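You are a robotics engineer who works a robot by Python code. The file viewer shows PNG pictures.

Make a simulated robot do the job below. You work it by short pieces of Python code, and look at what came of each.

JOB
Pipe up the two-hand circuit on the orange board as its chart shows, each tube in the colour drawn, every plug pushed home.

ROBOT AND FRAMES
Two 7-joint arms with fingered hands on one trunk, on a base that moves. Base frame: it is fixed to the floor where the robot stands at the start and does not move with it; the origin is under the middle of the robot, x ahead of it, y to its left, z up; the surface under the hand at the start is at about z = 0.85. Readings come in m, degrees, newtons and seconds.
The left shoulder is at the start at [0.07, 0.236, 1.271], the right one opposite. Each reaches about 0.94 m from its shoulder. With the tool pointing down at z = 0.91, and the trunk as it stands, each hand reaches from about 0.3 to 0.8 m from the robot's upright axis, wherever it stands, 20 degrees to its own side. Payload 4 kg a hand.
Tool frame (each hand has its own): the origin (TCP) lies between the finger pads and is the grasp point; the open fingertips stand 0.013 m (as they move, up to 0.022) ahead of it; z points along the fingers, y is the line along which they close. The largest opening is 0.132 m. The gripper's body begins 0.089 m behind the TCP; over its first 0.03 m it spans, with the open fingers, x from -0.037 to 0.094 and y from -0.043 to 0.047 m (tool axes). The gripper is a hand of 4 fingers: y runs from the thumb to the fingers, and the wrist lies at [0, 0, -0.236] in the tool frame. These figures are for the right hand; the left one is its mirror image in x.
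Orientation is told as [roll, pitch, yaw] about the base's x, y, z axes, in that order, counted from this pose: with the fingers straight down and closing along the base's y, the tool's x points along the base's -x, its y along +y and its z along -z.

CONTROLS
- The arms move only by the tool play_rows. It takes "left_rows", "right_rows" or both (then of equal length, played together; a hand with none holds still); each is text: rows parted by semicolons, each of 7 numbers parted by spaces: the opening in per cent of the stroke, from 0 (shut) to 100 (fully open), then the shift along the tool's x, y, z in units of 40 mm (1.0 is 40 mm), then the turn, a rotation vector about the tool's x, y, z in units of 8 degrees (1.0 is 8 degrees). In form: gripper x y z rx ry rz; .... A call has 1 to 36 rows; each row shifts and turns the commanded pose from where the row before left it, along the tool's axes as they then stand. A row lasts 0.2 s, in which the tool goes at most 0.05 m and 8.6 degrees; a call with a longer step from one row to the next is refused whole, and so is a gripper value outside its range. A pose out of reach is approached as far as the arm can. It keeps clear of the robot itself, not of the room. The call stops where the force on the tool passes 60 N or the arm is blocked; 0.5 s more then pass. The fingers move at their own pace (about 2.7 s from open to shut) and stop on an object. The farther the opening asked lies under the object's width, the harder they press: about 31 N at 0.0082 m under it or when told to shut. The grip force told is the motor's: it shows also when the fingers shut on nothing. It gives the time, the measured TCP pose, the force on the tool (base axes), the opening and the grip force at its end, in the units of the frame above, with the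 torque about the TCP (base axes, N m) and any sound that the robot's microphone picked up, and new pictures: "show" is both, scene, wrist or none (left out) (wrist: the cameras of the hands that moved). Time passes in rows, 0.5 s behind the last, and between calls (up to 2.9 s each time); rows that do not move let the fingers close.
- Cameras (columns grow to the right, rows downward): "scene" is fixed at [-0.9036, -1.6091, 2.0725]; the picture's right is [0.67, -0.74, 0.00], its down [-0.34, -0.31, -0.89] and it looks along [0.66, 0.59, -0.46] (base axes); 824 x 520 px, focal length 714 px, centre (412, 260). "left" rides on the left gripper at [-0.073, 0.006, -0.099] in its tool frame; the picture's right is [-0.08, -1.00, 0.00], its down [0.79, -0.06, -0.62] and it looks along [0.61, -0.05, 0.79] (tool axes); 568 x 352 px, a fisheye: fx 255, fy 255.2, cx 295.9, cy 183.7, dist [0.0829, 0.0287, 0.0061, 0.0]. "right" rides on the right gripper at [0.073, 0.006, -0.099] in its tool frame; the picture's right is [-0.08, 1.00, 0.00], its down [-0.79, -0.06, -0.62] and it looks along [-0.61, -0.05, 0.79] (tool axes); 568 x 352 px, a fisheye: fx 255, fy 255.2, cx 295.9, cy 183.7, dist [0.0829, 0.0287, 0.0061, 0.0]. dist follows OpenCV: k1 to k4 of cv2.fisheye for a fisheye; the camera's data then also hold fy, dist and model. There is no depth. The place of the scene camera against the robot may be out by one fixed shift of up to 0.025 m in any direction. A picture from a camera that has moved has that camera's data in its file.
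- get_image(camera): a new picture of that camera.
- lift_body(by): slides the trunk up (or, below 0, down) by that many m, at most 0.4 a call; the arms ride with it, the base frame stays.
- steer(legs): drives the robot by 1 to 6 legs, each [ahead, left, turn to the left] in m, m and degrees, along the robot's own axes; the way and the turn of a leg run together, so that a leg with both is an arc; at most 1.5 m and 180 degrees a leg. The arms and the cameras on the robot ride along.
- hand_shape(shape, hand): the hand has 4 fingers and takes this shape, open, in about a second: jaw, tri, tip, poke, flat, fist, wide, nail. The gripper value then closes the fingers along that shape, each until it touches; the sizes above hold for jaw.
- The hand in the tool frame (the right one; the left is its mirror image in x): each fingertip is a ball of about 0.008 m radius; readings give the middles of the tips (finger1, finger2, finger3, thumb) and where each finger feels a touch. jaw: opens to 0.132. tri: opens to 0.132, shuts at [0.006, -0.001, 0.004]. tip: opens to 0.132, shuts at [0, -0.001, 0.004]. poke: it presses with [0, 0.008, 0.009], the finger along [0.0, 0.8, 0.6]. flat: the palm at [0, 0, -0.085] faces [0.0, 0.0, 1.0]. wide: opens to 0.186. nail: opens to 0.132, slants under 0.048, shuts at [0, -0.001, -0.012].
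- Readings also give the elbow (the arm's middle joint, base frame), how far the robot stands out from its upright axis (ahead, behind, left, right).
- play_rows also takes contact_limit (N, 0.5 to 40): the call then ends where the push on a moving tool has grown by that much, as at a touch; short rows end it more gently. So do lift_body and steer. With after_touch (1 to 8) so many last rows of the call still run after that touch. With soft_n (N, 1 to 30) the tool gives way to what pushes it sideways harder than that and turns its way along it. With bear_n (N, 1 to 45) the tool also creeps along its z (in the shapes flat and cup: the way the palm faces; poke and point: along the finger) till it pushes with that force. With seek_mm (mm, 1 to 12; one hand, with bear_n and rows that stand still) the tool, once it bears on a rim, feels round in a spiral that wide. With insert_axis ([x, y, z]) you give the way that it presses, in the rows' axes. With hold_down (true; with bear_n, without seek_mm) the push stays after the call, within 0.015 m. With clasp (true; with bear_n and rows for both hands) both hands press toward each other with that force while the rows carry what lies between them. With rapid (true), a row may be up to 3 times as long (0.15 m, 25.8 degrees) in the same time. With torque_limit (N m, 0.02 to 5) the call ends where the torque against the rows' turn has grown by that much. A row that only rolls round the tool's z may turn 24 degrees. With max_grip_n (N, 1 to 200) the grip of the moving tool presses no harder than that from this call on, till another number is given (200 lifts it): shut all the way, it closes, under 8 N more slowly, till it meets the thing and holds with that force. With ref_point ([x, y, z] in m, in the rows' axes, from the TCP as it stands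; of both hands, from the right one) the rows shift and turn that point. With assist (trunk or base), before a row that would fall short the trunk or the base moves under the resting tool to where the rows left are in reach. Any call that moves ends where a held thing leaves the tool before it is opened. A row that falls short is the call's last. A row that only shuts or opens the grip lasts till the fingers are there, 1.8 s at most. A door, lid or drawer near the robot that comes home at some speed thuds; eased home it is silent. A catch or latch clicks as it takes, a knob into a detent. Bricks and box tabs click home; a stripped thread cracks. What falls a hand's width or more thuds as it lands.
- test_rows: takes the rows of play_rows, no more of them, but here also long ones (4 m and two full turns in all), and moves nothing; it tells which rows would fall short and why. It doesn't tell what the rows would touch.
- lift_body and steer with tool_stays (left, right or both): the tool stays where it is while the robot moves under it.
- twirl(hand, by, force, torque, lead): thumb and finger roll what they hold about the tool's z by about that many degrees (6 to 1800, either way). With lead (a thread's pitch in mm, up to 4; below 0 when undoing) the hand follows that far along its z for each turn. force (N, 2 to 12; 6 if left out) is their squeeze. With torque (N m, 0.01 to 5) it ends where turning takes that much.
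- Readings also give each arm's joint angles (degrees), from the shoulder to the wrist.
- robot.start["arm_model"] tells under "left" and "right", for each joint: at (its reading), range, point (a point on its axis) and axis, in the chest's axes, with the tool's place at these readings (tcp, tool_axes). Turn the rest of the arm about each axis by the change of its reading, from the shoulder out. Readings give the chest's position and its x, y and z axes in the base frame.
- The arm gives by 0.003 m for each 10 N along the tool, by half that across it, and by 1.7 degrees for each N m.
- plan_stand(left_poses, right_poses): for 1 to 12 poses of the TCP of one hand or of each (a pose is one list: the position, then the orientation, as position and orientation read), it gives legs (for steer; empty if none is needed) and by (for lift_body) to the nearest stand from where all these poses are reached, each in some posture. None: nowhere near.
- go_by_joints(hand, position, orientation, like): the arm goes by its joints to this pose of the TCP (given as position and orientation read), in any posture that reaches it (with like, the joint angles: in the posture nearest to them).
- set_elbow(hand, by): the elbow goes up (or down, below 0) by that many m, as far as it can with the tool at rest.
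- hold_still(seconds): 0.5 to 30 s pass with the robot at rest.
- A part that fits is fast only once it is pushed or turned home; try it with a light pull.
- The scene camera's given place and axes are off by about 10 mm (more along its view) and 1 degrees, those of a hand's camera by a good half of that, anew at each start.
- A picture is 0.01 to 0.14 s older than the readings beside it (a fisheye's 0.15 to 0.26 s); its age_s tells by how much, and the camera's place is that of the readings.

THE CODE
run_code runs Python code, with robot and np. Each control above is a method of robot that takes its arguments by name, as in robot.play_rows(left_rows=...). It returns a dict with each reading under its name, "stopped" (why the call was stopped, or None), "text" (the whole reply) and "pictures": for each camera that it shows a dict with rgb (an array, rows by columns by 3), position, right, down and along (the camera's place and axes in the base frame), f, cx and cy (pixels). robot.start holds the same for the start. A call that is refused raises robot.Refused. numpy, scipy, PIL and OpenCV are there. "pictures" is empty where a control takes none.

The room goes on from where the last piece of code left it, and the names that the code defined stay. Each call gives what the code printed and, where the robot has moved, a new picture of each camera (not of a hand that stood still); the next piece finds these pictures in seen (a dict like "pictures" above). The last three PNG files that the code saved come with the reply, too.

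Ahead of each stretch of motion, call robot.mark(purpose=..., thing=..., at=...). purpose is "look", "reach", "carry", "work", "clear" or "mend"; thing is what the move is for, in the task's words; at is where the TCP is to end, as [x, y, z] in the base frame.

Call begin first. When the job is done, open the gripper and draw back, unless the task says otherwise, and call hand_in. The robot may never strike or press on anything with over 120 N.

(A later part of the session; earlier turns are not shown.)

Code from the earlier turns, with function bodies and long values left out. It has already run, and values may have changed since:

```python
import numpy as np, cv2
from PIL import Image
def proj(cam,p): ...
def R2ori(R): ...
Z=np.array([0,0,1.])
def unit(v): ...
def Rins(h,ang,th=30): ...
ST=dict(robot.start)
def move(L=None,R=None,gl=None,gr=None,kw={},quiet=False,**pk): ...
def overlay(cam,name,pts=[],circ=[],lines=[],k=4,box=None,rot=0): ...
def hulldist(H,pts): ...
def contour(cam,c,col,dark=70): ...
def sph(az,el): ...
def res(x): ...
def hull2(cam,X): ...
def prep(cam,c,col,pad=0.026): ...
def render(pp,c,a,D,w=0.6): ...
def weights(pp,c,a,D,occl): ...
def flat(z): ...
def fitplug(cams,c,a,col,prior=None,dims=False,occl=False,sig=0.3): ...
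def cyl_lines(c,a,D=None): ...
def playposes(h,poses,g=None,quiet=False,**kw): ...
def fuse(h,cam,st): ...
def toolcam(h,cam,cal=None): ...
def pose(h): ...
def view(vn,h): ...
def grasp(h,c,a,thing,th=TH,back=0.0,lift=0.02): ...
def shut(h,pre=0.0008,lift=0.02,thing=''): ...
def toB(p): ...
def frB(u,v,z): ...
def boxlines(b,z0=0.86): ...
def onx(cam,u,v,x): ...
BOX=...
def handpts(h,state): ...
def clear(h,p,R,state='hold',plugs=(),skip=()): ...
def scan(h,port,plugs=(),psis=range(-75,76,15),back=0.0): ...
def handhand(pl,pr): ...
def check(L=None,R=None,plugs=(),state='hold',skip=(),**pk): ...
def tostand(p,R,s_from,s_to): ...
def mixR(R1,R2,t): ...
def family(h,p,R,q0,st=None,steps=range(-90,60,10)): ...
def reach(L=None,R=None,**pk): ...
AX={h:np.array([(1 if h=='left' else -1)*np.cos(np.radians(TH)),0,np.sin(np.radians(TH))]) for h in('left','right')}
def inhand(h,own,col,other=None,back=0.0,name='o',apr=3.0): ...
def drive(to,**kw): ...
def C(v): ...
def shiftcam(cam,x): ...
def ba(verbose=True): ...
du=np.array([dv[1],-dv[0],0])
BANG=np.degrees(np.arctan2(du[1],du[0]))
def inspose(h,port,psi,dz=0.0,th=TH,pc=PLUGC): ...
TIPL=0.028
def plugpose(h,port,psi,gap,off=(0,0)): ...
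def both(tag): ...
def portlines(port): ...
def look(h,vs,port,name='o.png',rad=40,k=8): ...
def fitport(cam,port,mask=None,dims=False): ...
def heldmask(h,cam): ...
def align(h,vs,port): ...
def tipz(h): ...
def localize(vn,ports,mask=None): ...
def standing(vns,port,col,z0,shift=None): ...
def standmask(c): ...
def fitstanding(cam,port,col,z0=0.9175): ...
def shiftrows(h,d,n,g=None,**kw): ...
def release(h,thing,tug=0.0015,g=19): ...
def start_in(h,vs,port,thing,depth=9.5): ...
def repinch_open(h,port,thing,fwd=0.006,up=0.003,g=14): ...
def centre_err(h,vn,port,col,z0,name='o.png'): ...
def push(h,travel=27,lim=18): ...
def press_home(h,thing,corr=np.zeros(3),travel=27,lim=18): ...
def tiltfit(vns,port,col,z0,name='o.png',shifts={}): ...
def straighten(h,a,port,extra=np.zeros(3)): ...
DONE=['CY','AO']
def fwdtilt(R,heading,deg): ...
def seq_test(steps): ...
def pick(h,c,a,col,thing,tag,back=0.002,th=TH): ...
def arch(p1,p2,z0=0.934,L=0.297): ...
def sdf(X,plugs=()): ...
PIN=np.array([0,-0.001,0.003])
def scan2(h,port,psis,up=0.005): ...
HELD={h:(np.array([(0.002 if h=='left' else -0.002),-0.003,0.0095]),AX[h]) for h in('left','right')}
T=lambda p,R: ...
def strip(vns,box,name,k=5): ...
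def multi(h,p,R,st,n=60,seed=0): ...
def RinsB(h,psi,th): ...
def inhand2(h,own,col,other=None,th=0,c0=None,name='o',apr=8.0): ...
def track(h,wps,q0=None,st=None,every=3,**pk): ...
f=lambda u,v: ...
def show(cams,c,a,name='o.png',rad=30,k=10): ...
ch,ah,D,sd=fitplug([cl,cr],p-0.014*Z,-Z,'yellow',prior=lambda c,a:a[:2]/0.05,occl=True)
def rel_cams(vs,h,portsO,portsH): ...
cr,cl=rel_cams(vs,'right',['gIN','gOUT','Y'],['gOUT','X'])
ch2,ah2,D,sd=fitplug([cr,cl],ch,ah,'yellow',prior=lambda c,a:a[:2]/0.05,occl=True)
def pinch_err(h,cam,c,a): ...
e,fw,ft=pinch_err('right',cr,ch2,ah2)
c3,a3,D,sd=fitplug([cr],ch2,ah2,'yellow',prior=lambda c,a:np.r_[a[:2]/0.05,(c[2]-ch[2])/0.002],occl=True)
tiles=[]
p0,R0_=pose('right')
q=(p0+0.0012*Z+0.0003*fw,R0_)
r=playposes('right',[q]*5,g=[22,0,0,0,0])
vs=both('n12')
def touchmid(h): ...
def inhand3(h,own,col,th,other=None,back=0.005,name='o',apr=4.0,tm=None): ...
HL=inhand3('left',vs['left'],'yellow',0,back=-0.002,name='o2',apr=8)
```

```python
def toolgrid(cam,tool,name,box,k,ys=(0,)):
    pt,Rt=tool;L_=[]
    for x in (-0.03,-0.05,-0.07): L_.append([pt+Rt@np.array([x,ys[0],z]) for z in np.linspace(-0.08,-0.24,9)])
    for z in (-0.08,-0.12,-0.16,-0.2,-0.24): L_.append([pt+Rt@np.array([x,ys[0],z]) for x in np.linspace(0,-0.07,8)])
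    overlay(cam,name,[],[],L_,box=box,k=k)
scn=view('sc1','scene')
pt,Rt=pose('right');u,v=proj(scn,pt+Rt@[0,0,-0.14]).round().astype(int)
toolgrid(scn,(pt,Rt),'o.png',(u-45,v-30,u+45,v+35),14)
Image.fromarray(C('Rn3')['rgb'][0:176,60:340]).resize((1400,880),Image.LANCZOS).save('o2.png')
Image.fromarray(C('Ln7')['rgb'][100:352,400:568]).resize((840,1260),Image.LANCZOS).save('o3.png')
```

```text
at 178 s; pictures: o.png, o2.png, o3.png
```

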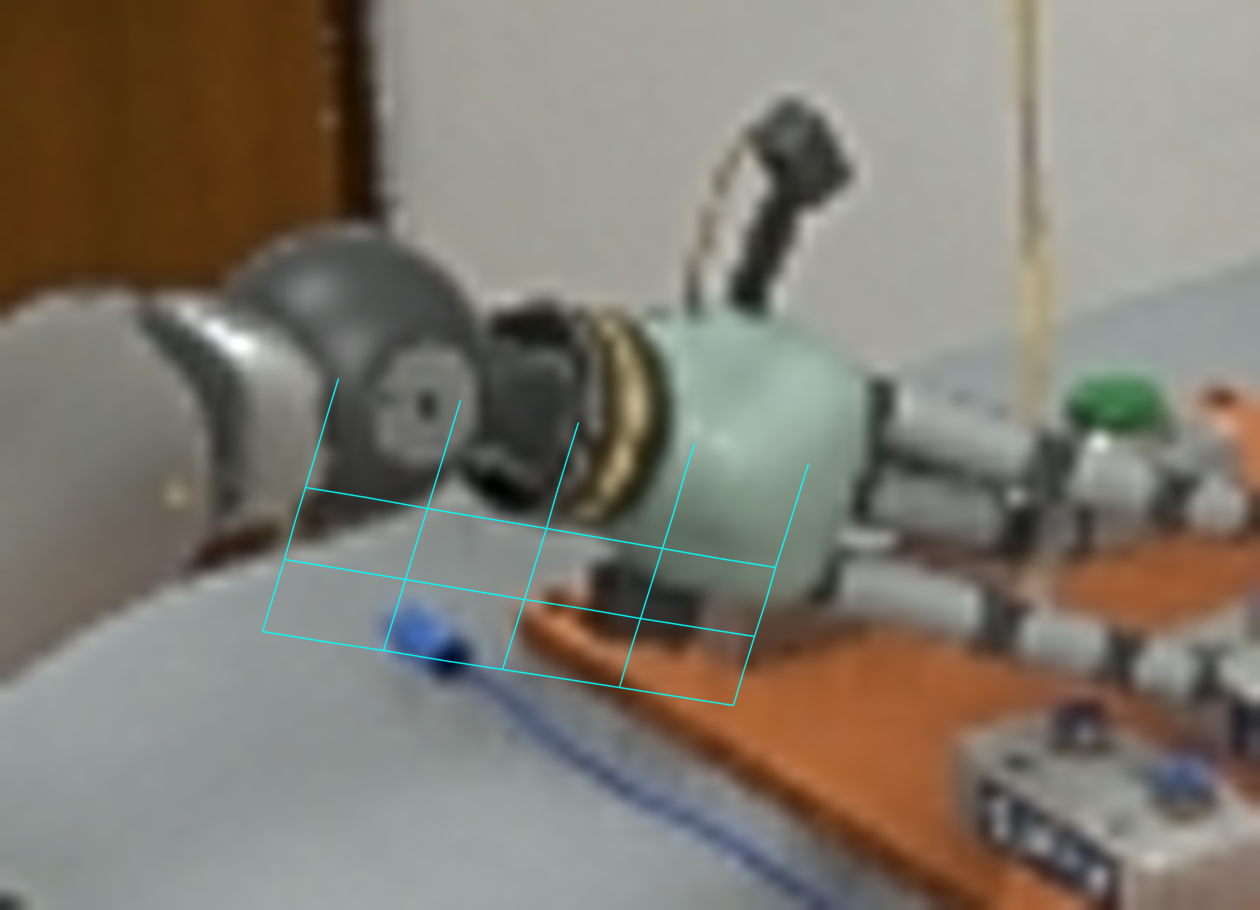

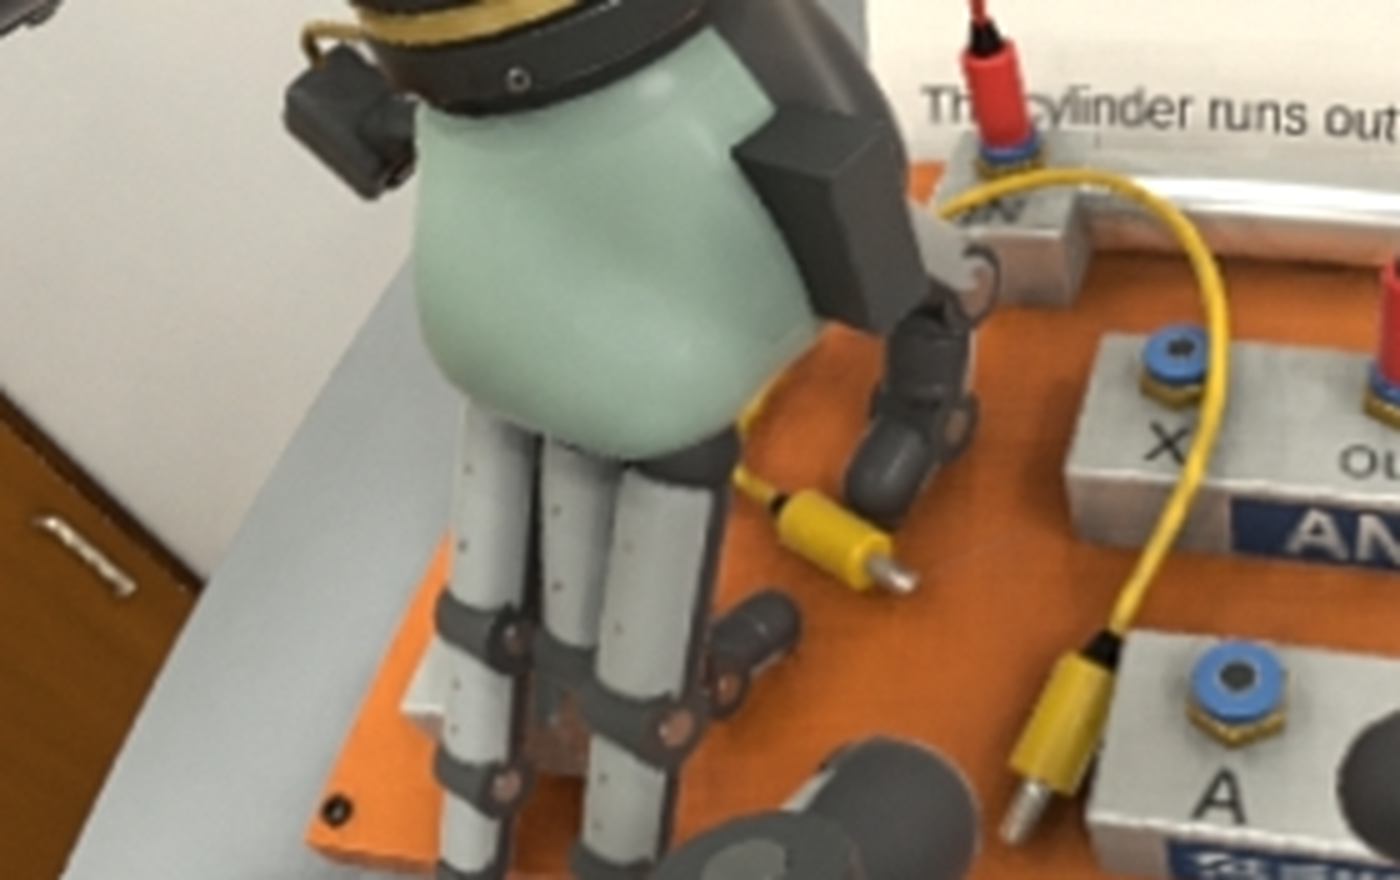

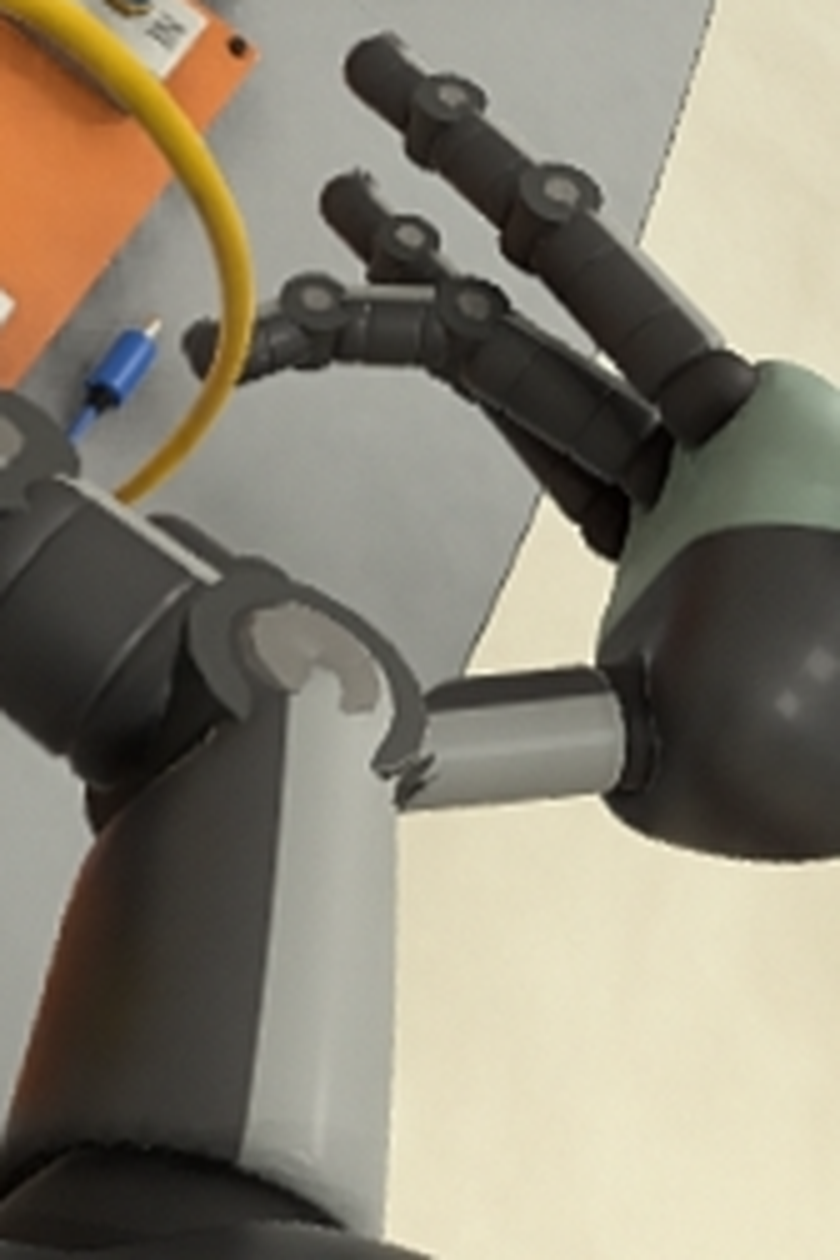

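```python
HELD['left']=HL
_hp0=handpts
SHAPE={'left':'nail','right':'tip'}
def handpts(h,state):
    P_,N=_hp0(h,state);P_=P_.copy()
    if SHAPE[h]=='nail':
        keep=~np.isin(N,['mid','th']);P_,N=P_[keep],N[keep];o=0 if state=='hold' else 0.008
        add=[('mid',[(0,0.0105+o,-0.011,0.008),(0,0.032+o,-0.014,0.009),(0,0.052+o/2,-0.040,0.011),(0,0.029,-0.0886,0.015)]),('th',[(0,-0.016-o,-0.0135,0.0095),(0,-0.037-o,-0.018,0.011),(0,-0.058-o/2,-0.046,0.013),(0,-0.0337,-0.0837,0.016)])]
        for n,c in add:
            c=np.array(c)
            for i in range(3): P_=np.vstack([P_,np.linspace(c[i],c[i+1],7)]);N=np.r_[N,[n]*7]
    s=-1 if h=='left' else 1
    b=P_[N=='body'];P_=P_[N!='body'];N=N[N!='body']
    body=np.linspace([0,0,-0.112,0.039],[0,0,-0.24,0.038],7)
    box=np.array([(-0.047*s,y,z,0.008) for y in(-0.01,0.0) for z in(-0.11,-0.13)])
    return np.vstack([P_,body,box]),np.r_[N,['body']*7,['box']*4]
BOX['table']=(-0.6,0.4,-1.2,0.42,0.850);BOX['G']=(-0.104,0.072,0.1695,0.212,0.888);BOX['K']=(-0.104,0.072,-0.212,-0.1695,0.888);BOX['board']=(-0.132,0.128,-0.258,0.258,0.8645)
for psi in (-6,-12,-18,-24):
    print('X',psi,[clear('right',*plugpose('right','X',psi,g_),'hold',DONE,['X'])[:2] for g_ in (0.008,-0.015)])
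for psi in (-40,-45,-50,-55,-60):
    print('gOUT',psi,[clear('left',*plugpose('left','gOUT',psi,g_),'hold',DONE,['gOUT'])[:3] for g_ in (-0.005,)])
```

```text
X -6 [[(16.7, 'redarch', 'sp+1'), (21.4, 'PAO', 'mid')], [(6.5, 'AND', 'sp-1'), (9.3, 'Y', 'sp-1')]]
X -12 [[(19.8, 'redarch', 'sp+1'), (23.3, 'PAO', 'mid')], [(6.5, 'AND', 'sp-1'), (15.8, 'PAO', 'mid')]]
X -18 [[(23.1, 'redarch', 'sp+1'), (25.1, 'PAO', 'mid')], [(7.2, 'AND', 'sp-1'), (16.4, 'A', 'sp-1')]]
X -24 [[(26.4, 'redarch', 'mid'), (26.7, 'PAO', 'mid')], [(10.8, 'AND', 'sp-1'), (13.1, 'A', 'sp-1')]]
gOUT -40 [[(-7.3, 'board', 'box'), (5.9, 'gIN', 'th'), (6.0, 'table', 'box')]]
gOUT -45 [[(-6.8, 'board', 'box'), (6.0, 'table', 'box'), (6.6, 'gIN', 'th')]]
gOUT -50 [[(-5.8, 'board', 'box'), (6.0, 'table', 'box'), (7.7, 'gIN', 'th')]]
gOUT -55 [[(-1.6, 'board', 'box'), (3.9, 'G', 'sp-1'), (6.0, 'table', 'box')]]
gOUT -60 [[(-2.9, 'G', 'sp-1'), (3.6, 'board', 'box'), (6.0, 'table', 'box')]]
at 178 s; pictures: none, as the robot has not moved
```

```python
pX,RX=plugpose('right','X',-14,0.008)
p0,R0_=pose('right')
Rw=[(p0+0.013*Z+0.003*du,mixR(R0_,RX,0.25)),(0.4*p0+0.6*pX+0.007*Z-0.006*du,RX),(pX,RX)]
def plugpose2(h,port,psi,gap,lean=0.0,off=(0,0)):
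    """as plugpose, but hand pitched down by lean degrees more (plug's tip then points back toward the wrist)"""
    ct,at=HELD[h];p,R=plugpose(h,port,psi,gap,off);tip=p+R@(ct+at*TIPL)
    R2=fwdtilt(R,psi+BANG,-lean);return tip-R2@(ct+at*TIPL),R2
pG,RG=plugpose2('left','gOUT',-50,0.02,lean=12);print(R2ori(RG),RG[:,2])
Lw=[(frB(-0.03,0.16,1.08),Rins('left',-58,26)),(frB(-0.025,0.19,0.99),mixR(Rins('left',-58,26),RG,0.6)),(pG,RG)]
check(Lw,Rw,plugs=DONE,n=14)
track('left',Lw)
```

```text
[-41.2201 -79.7282 -18.6192] [ 0.491  -0.8608 -0.1341]
0 d 0.230 el [85, 89] (106, 'th', 'cam') [(146.7, 'redarch', 'sp-1'), (9.7, 'A', 'sp-1')]
1 d 0.206 el [86, 89] (84, 'th', 'cam') [(139.3, 'redarch', 'sp-1'), (16.0, 'A', 'sp-1')]
2 d 0.187 el [87, 88] (66, 'th', 'cam') [(133.6, 'redarch', 'sp-1'), (19.0, 'A', 'sp-1')]
3 d 0.172 el [87, 88] (52, 'th', 'cam') [(129.6, 'redarch', 'sp-1'), (19.9, 'A', 'sp-1')]
4 d 0.157 el [88, 88] (42, 'th', 'cam') [(126.6, 'redarch', 'mid'), (21.1, 'A', 'sp-1')]
5 d 0.145 el [89, 87] (37, 'th', 'cam') [(124.9, 'redarch', 'sp+1'), (22.5, 'A', 'sp-1')]
6 d 0.136 el [87, 87] (39, 'th', 'cam') [(120.3, 'green', 'sp-1'), (24.4, 'A', 'sp-1')]
7 d 0.130 el [85, 86] (48, 'th', 'cam') [(103.2, 'green', 'sp-1'), (26.3, 'A', 'sp-1')]
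8 d 0.128 el [82, 86] (46, 'th', 'body') [(87.2, 'green', 'sp-1'), (25.9, 'B', 'sp-1')]
9 d 0.127 el [80, 85] (41, 'th', 'th') [(71.9, 'green', 'sp-1'), (26.3, 'B', 'sp-1')]
10 d 0.126 el [78, 85] (39, 'th', 'th') [(56.3, 'green', 'sp-1'), (28.1, 'B', 'sp-1')]
11 d 0.124 el [75, 85] (39, 'th', 'th') [(40.7, 'green', 'sp-1'), (24.8, 'redarch', 'sp+1')]
12 d 0.123 el [72, 85] (40, 'th', 'th') [(27.1, 'green', 'sp-1'), (22.1, 'redarch', 'sp+1')]
13 d 0.123 el [71, 85] (41, 'th', 'th') [(21.2, 'G', 'sp-1'), (20.9, 'redarch', 'sp+1')]
every row is in reach
   0 [15, 41, -13, 116, -52, -22, 148] 0.0
   3 [1, 37, -10, 103, -38, -7, 126] 0.0
   6 [5, 29, -14, 74, -35, 21, 111] 0.0
  end [9, 27, -16, 66, -35, 27, 108]
at 178 s; pictures: scene
```

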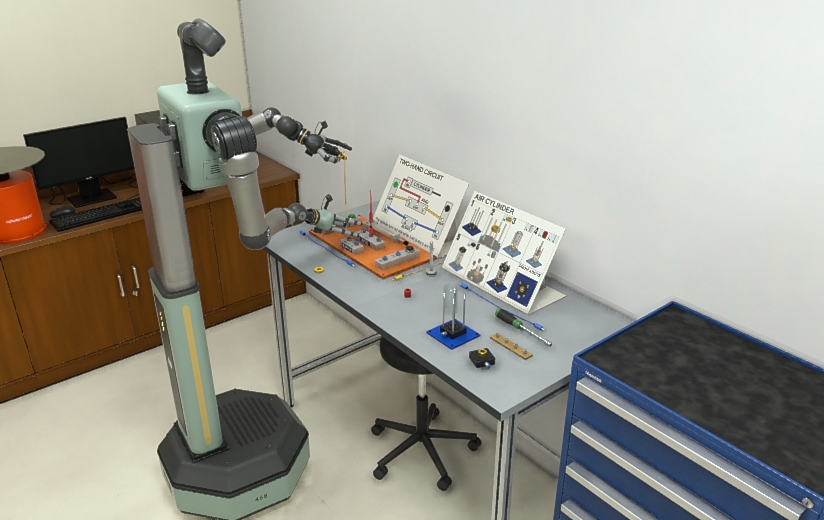

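```python
Lw=[(frB(-0.026,0.17,1.085),Rins('left',-58,26)),(frB(-0.022,0.195,0.995),mixR(Rins('left',-58,26),RG,0.6)),(pG,RG)]
robot.mark(purpose='carry',thing='yellow tube to AND X and green OUT',at=pX.tolist())
r=move(Lw,Rw,gl=0,gr=0,n=14)
vs=both('x0')
HELD['right']=inhand3('right',vs['right'],'yellow',25,name='o1')
look('right',vs,'X')
Image.fromarray(C(vs['left'])['rgb']).resize((1420,880),Image.LANCZOS).save('l.png')
```

```text
t 181.9 stopped None
  left [0.8304, 0.3694, 0.9427] [-39.0, -80.1, -20.5] F [0.5, -0.1, -0.1] T [0.01, -0.02, -0.05] w 0.007 g 14.0 q [8, 29, -19, 68, -31, 27, 111]
  right [0.8111, 0.2405, 0.9447] [7.6, 62.7, 163.8] F [0.2, -0.3, -0.1] T [0.0, 0.0, 0.0] w 0.0106 g 31.0 q [29, -7, -79, 56, 61, -48, 120]
   {'left_touch': [None, [0.0, 0.0049, -0.011], None, [0.0001, -0.0096, -0.0098]], 'right_touch': [None, [-0.0003, 0.0076, 0.0038], None, [0.0005, -0.0069, 0.0025]], "left joints allow a turn about the tool's z of": [360.0, -100.0], "right joints allow a turn about the tool's z of": [10.0, -340.0]}
   err left [ 0.4 -0.2  0.1] mm 0.6 deg
   err right [ 1.4 -0.2  1.8] mm 0.2 deg
right c [-5.4 -0.9  6.1] below pinch 6.3 pitch 27.0 side -3.3 tip [-30.3  -2.5  18.8]
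tip-port (u,v,z) mm [1.9 0.1 9.3] tilt [-0.1 -0.1]
right box origin 253 151 k 8
left box origin 341 102 k 8
at 182 s; pictures: scene, right, left, o1.png, o.png, l.png
```

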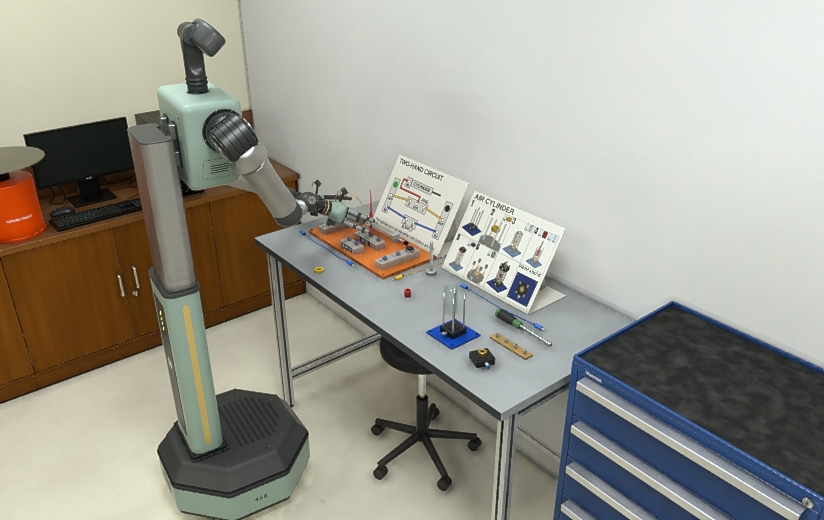

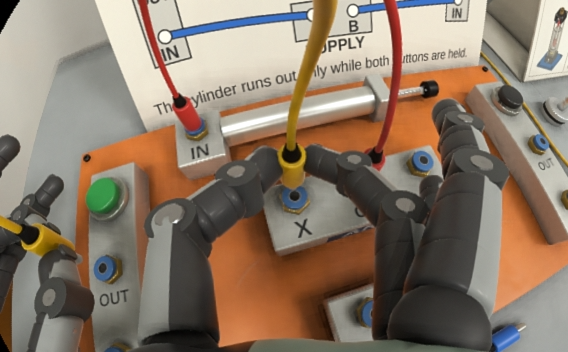

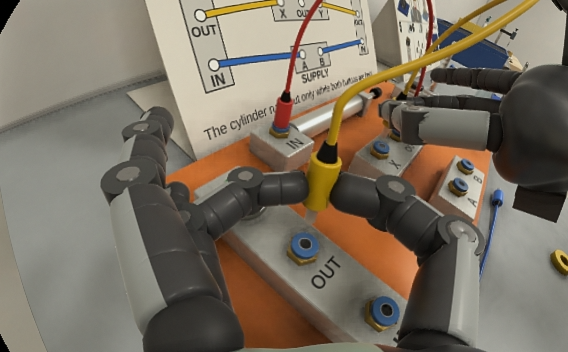

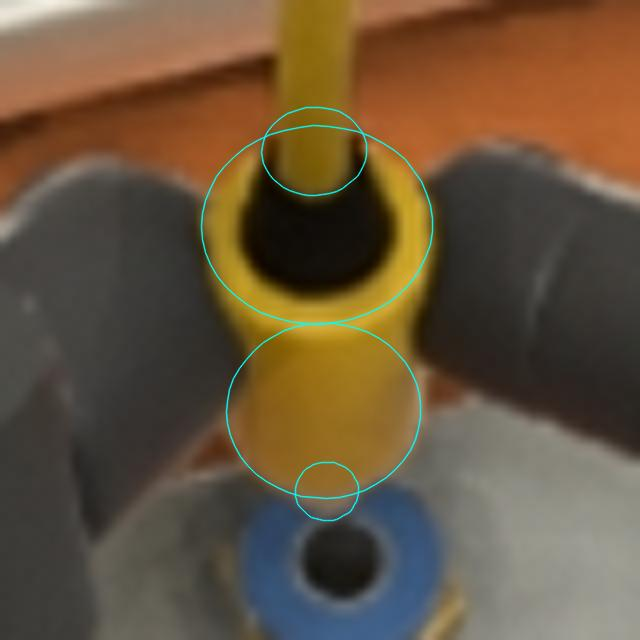

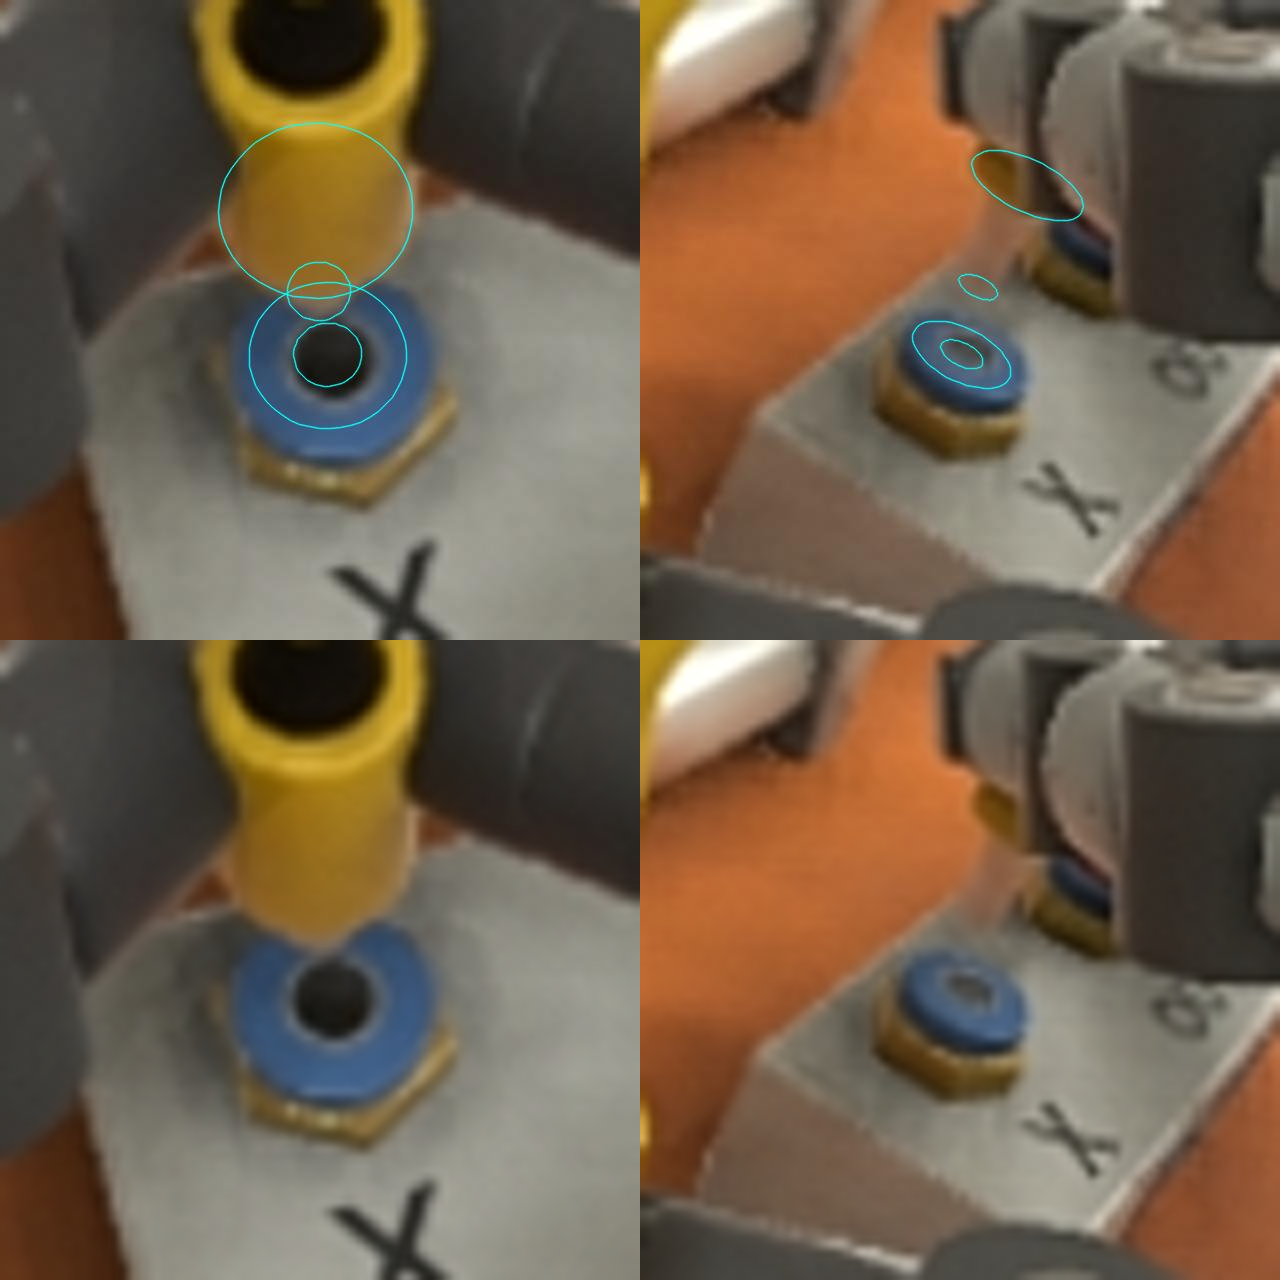

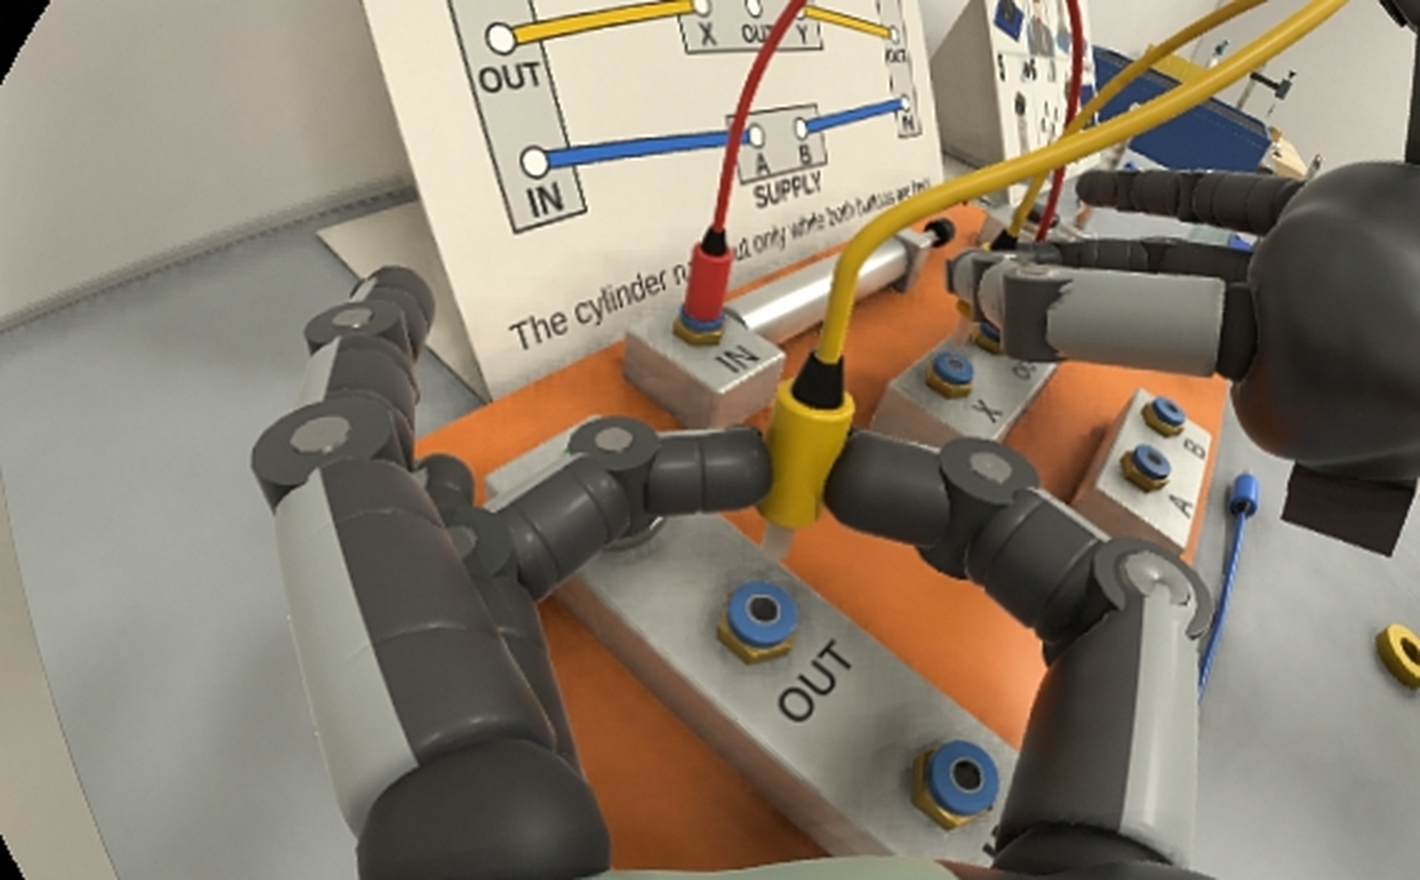

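```python
r=start_in('right',vs,'X','yellow plug into AND X')
print(r.get('right_touch'))
vs=both('x1')
look('right',vs,'X')
```

```text
port seen [0.8119 0.2396 0.8995] tip [0.8144 0.2397 0.9088] need [-2.5 -0.  -9.3]
t 184.1 stopped stopped in row 8 (right hand): the force on the tool changed by as much as was asked; the commanded pose now lies on the row's line, as far along as the tool got
  right [0.8081, 0.24, 0.9288] [7.5, 62.7, 163.8] F [1.5, 0.1, -2.4] T [0.04, 0.0, 0.01] w 0.0105 g 31.2 q [28, -8, -79, 54, 60, -46, 122]
   {'left_touch': [None, [-0.0005, 0.0052, -0.0114], None, [-0.0009, -0.0086, -0.0103]], 'right_touch': [None, [0.0, 0.0071, 0.0032], None, [-0.0003, -0.0079, 0.0036]], "right joints allow a turn about the tool's z of": [0.0, -340.0], 'stopped in row 8 (right hand)': "the force on the tool changed by as much as was asked; the commanded pose now lies on the row's line, as far along as the tool got"}
tip z -6.359145471188876
[None, [0.0, 0.0071, 0.0032], None, [-0.0003, -0.0079, 0.0036]]
tip-port (u,v,z) mm [-0.8 -0.2 -6.5] tilt [-0.1 -0.1]
right box origin 252 145 k 8
left box origin 339 109 k 8
at 185 s; pictures: scene, right, o.png
```

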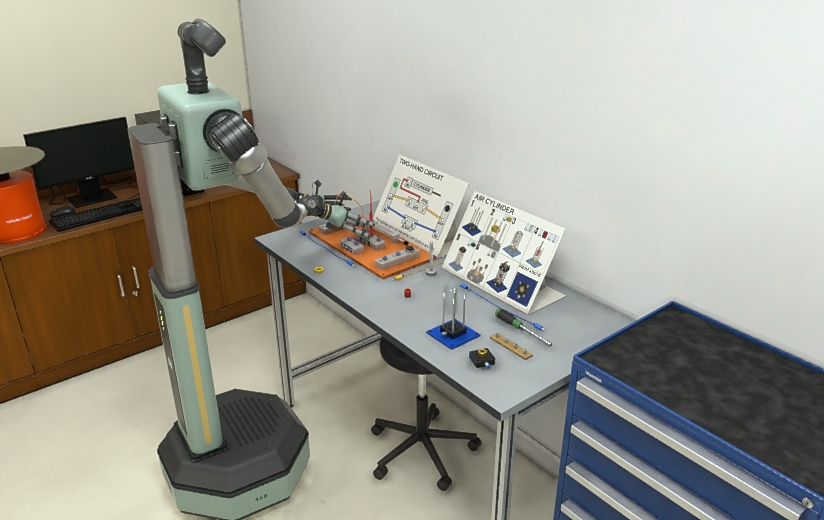

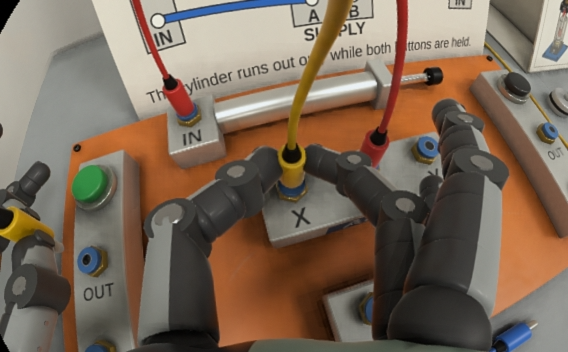

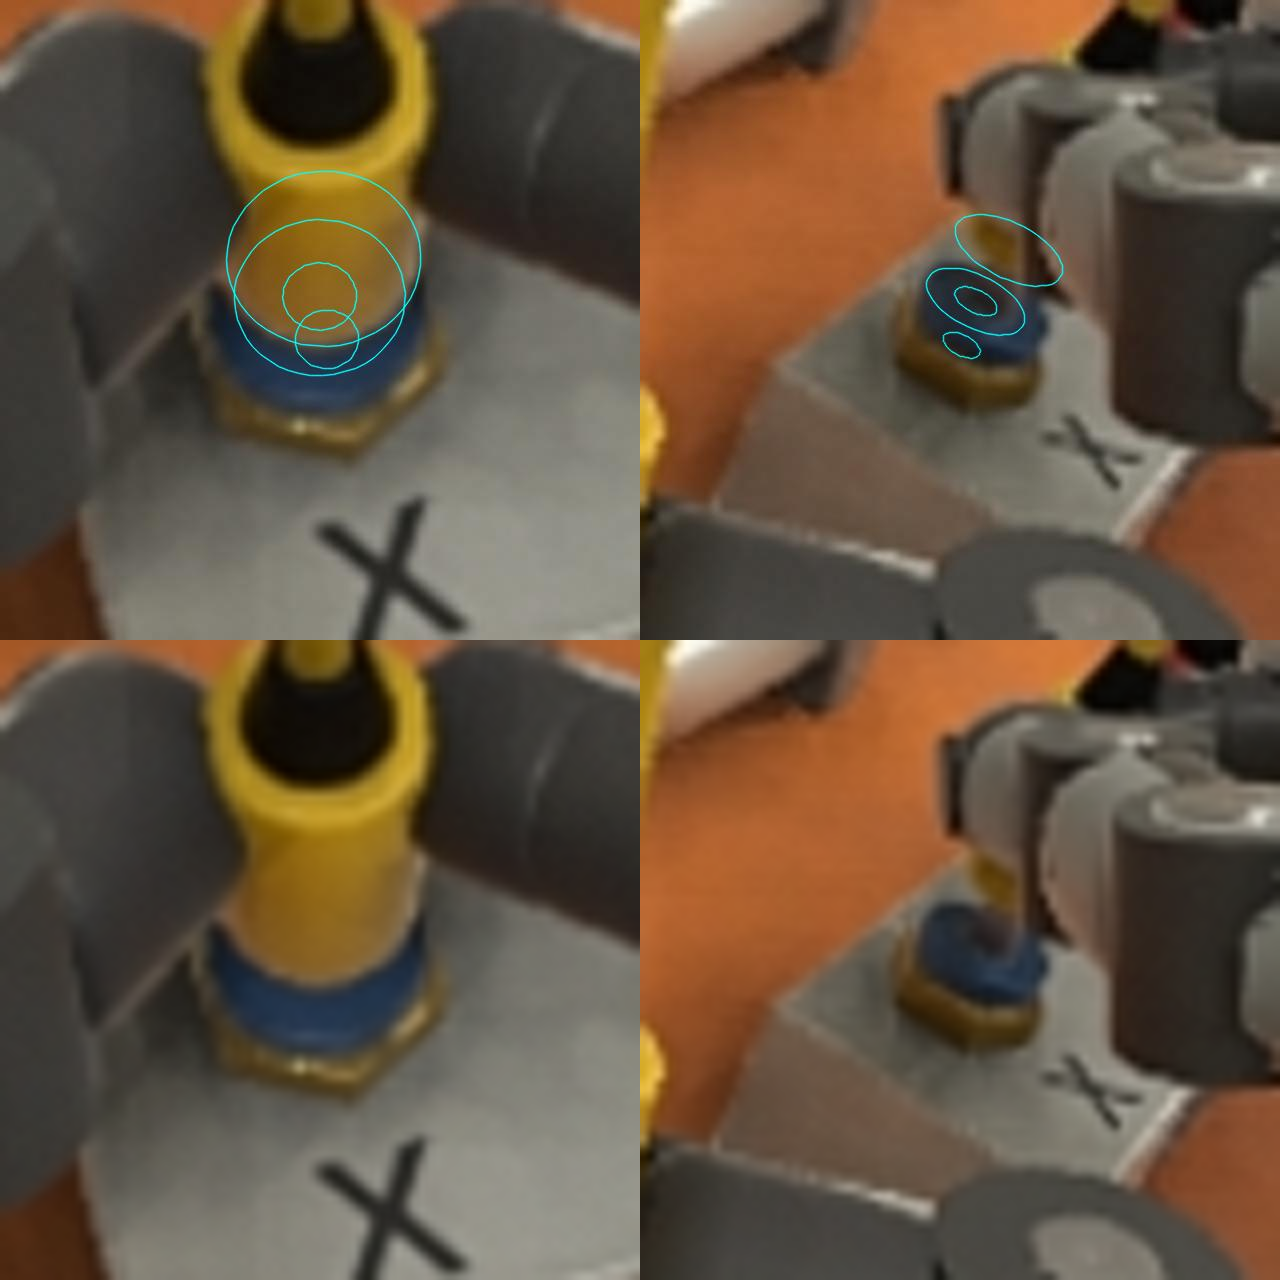

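```python
def pushstep(h,dz,bias=0.13,n=None,side=0.0):
    p0,R0_=pose(h);fw=unit(np.r_[R0_[:2,2],0]);n=n or max(1,int(round(abs(dz)/0.003)))
    d=-dz*Z-bias*dz*fw+side*R0_[:,1]
    r=playposes(h,[(p0+d*k/n,R0_) for k in range(1,n+1)],quiet=True)
    F=np.array(ST[h+'_force']);t=r.get(h+'_touch') or [None]*4
    print('t',r['t'],'z',ST[h+'_position'][2],'tipz %.1f'%tipz(h),'F fw/side/up',np.round([F@fw,F@R0_[:,1],F[2]],1),'g',ST[h+'_finger_force'],'w',ST[h+'_width'],t,r.get('heard') or '',r['stopped'] or '')
    return r
p0,_=pose('right')
robot.mark(purpose='work',thing='yellow plug into AND X',at=(p0-0.008*Z).tolist())
heard=[]
for dz in (0.009,0.003,0.003,0.003,0.003):
    r=pushstep('right',dz);heard.append(r.get('heard'))
    if r['stopped'] or ST['right_force'][2]>17 or ST['right_finger_force']<20: break
vs=both('x2')
look('right',vs,'X')
```

```text
t 185.4 z 0.9269 tipz -8.2 F fw/side/up [-0.4  0.1  5.7] g 30.9 w 0.0106 [None, [-0.0001, 0.0065, 0.0042], None, [0.0006, -0.0073, 0.0036]]  
t 186.4 z 0.926 tipz -9.1 F fw/side/up [ 1.6  0.  10.6] g 31.2 w 0.0106 [None, [-0.0008, 0.007, 0.0042], None, [0.0003, -0.0064, 0.0034]]  
t 187.0 z 0.9234 tipz -11.7 F fw/side/up [ 1.5  0.2 13.7] g 31.0 w 0.0107 [None, [-0.0004, 0.0068, 0.0044], None, [0.0001, -0.0068, 0.0029]]  
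t 187.8 z 0.9203 tipz -14.8 F fw/side/up [ 2.5  0.  12.3] g 31.1 w 0.0107 [None, [0.0005, 0.007, 0.0042], None, [0.0007, -0.0072, 0.0028]] snap 
t 188.5 z 0.9199 tipz -15.2 F fw/side/up [ 3.6  1.8 16.7] g 31.0 w 0.0107 [None, [-0.0002, 0.0073, 0.0034], None, [-0.0004, -0.0066, 0.003]]  
tip-port (u,v,z) mm [ -0.7   1.4 -15.5] tilt [0.9 0.1]
right box origin 253 141 k 8
left box origin 336 113 k 8
at 189 s; pictures: scene, right, o.png
```

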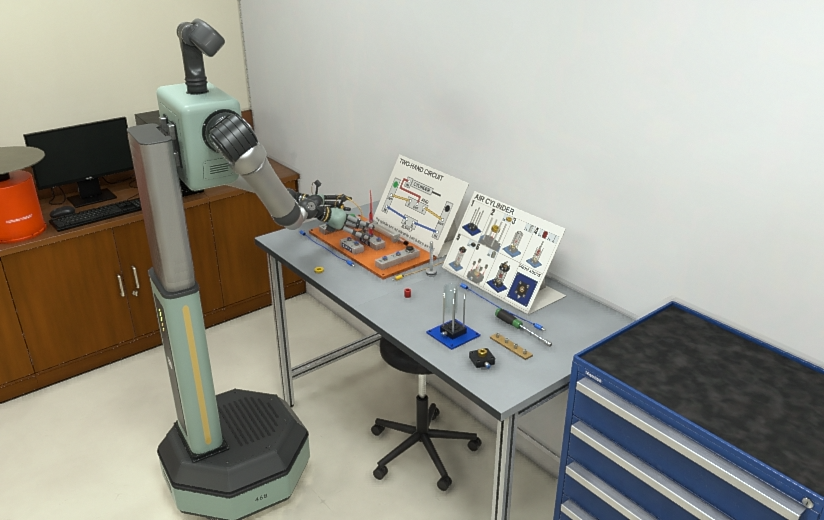

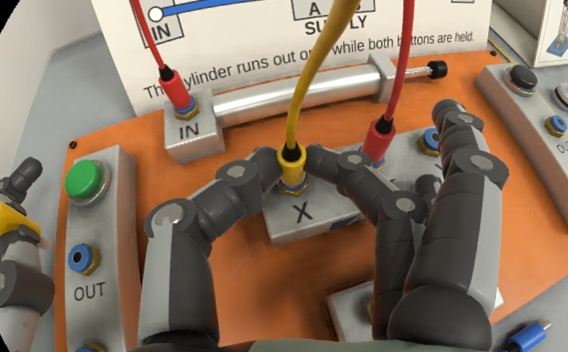

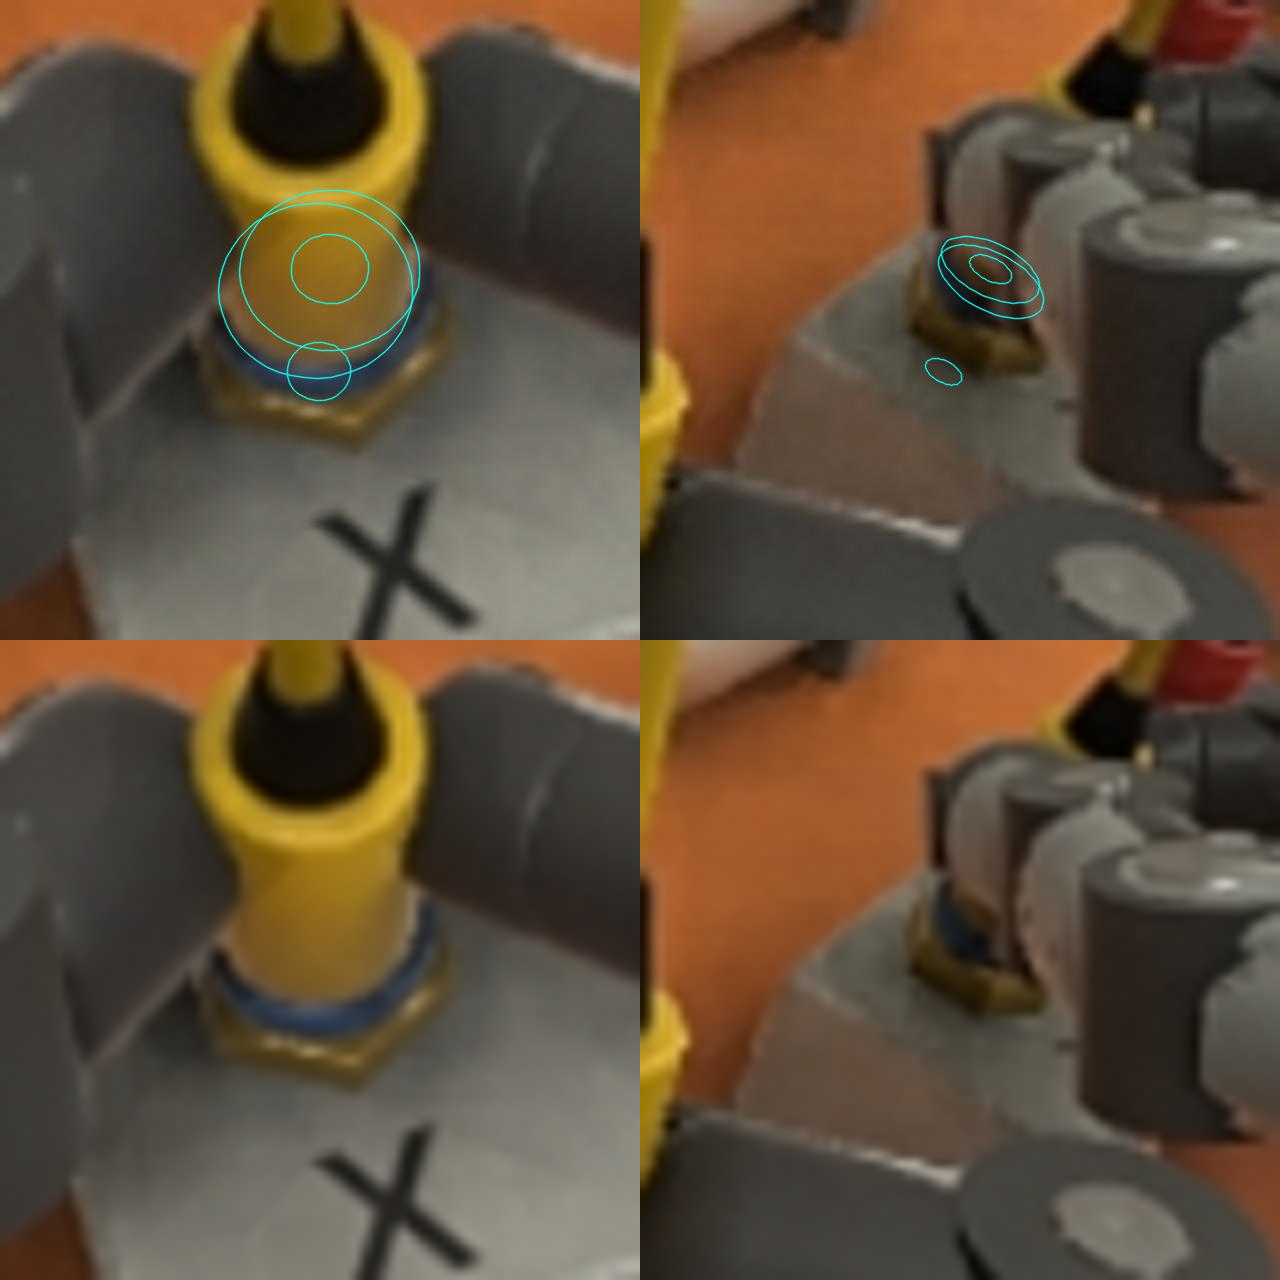

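```python
r=pushstep('right',0.002,bias=0)
r=pushstep('right',-0.012,bias=0.2,n=3)
for k in range(3):
    if ST['right_force'][2]<-1.2: break
    r=pushstep('right',-0.002,bias=0)
vs=both('x3')
look('right',vs,'X')
```

```text
t 189.4 z 0.9211 tipz -14.0 F fw/side/up [ 3.6  3.1 23.9] g 30.5 w 0.0109 [None, [0.0003, 0.0079, 0.0041], None, [-0.0003, -0.0058, 0.0023]]  
t 190.4 z 0.9207 tipz -14.5 F fw/side/up [ 0.2 -0.4  1.6] g 31.5 w 0.0108 [None, [0.0004, 0.007, 0.0036], None, [0.0004, -0.0073, 0.0024]]  
t 191.1 z 0.921 tipz -14.2 F fw/side/up [ 0.4 -2.8 -3.9] g 31.5 w 0.0101 [None, [0.0001, 0.0068, 0.0037], None, [0.0003, -0.0069, 0.0027]]  
tip-port (u,v,z) mm [ -1.4  -0.9 -14.9] tilt [-0.2 -0.2]
right box origin 251 142 k 8
left box origin 338 113 k 8
at 191 s; pictures: scene, o.png
```

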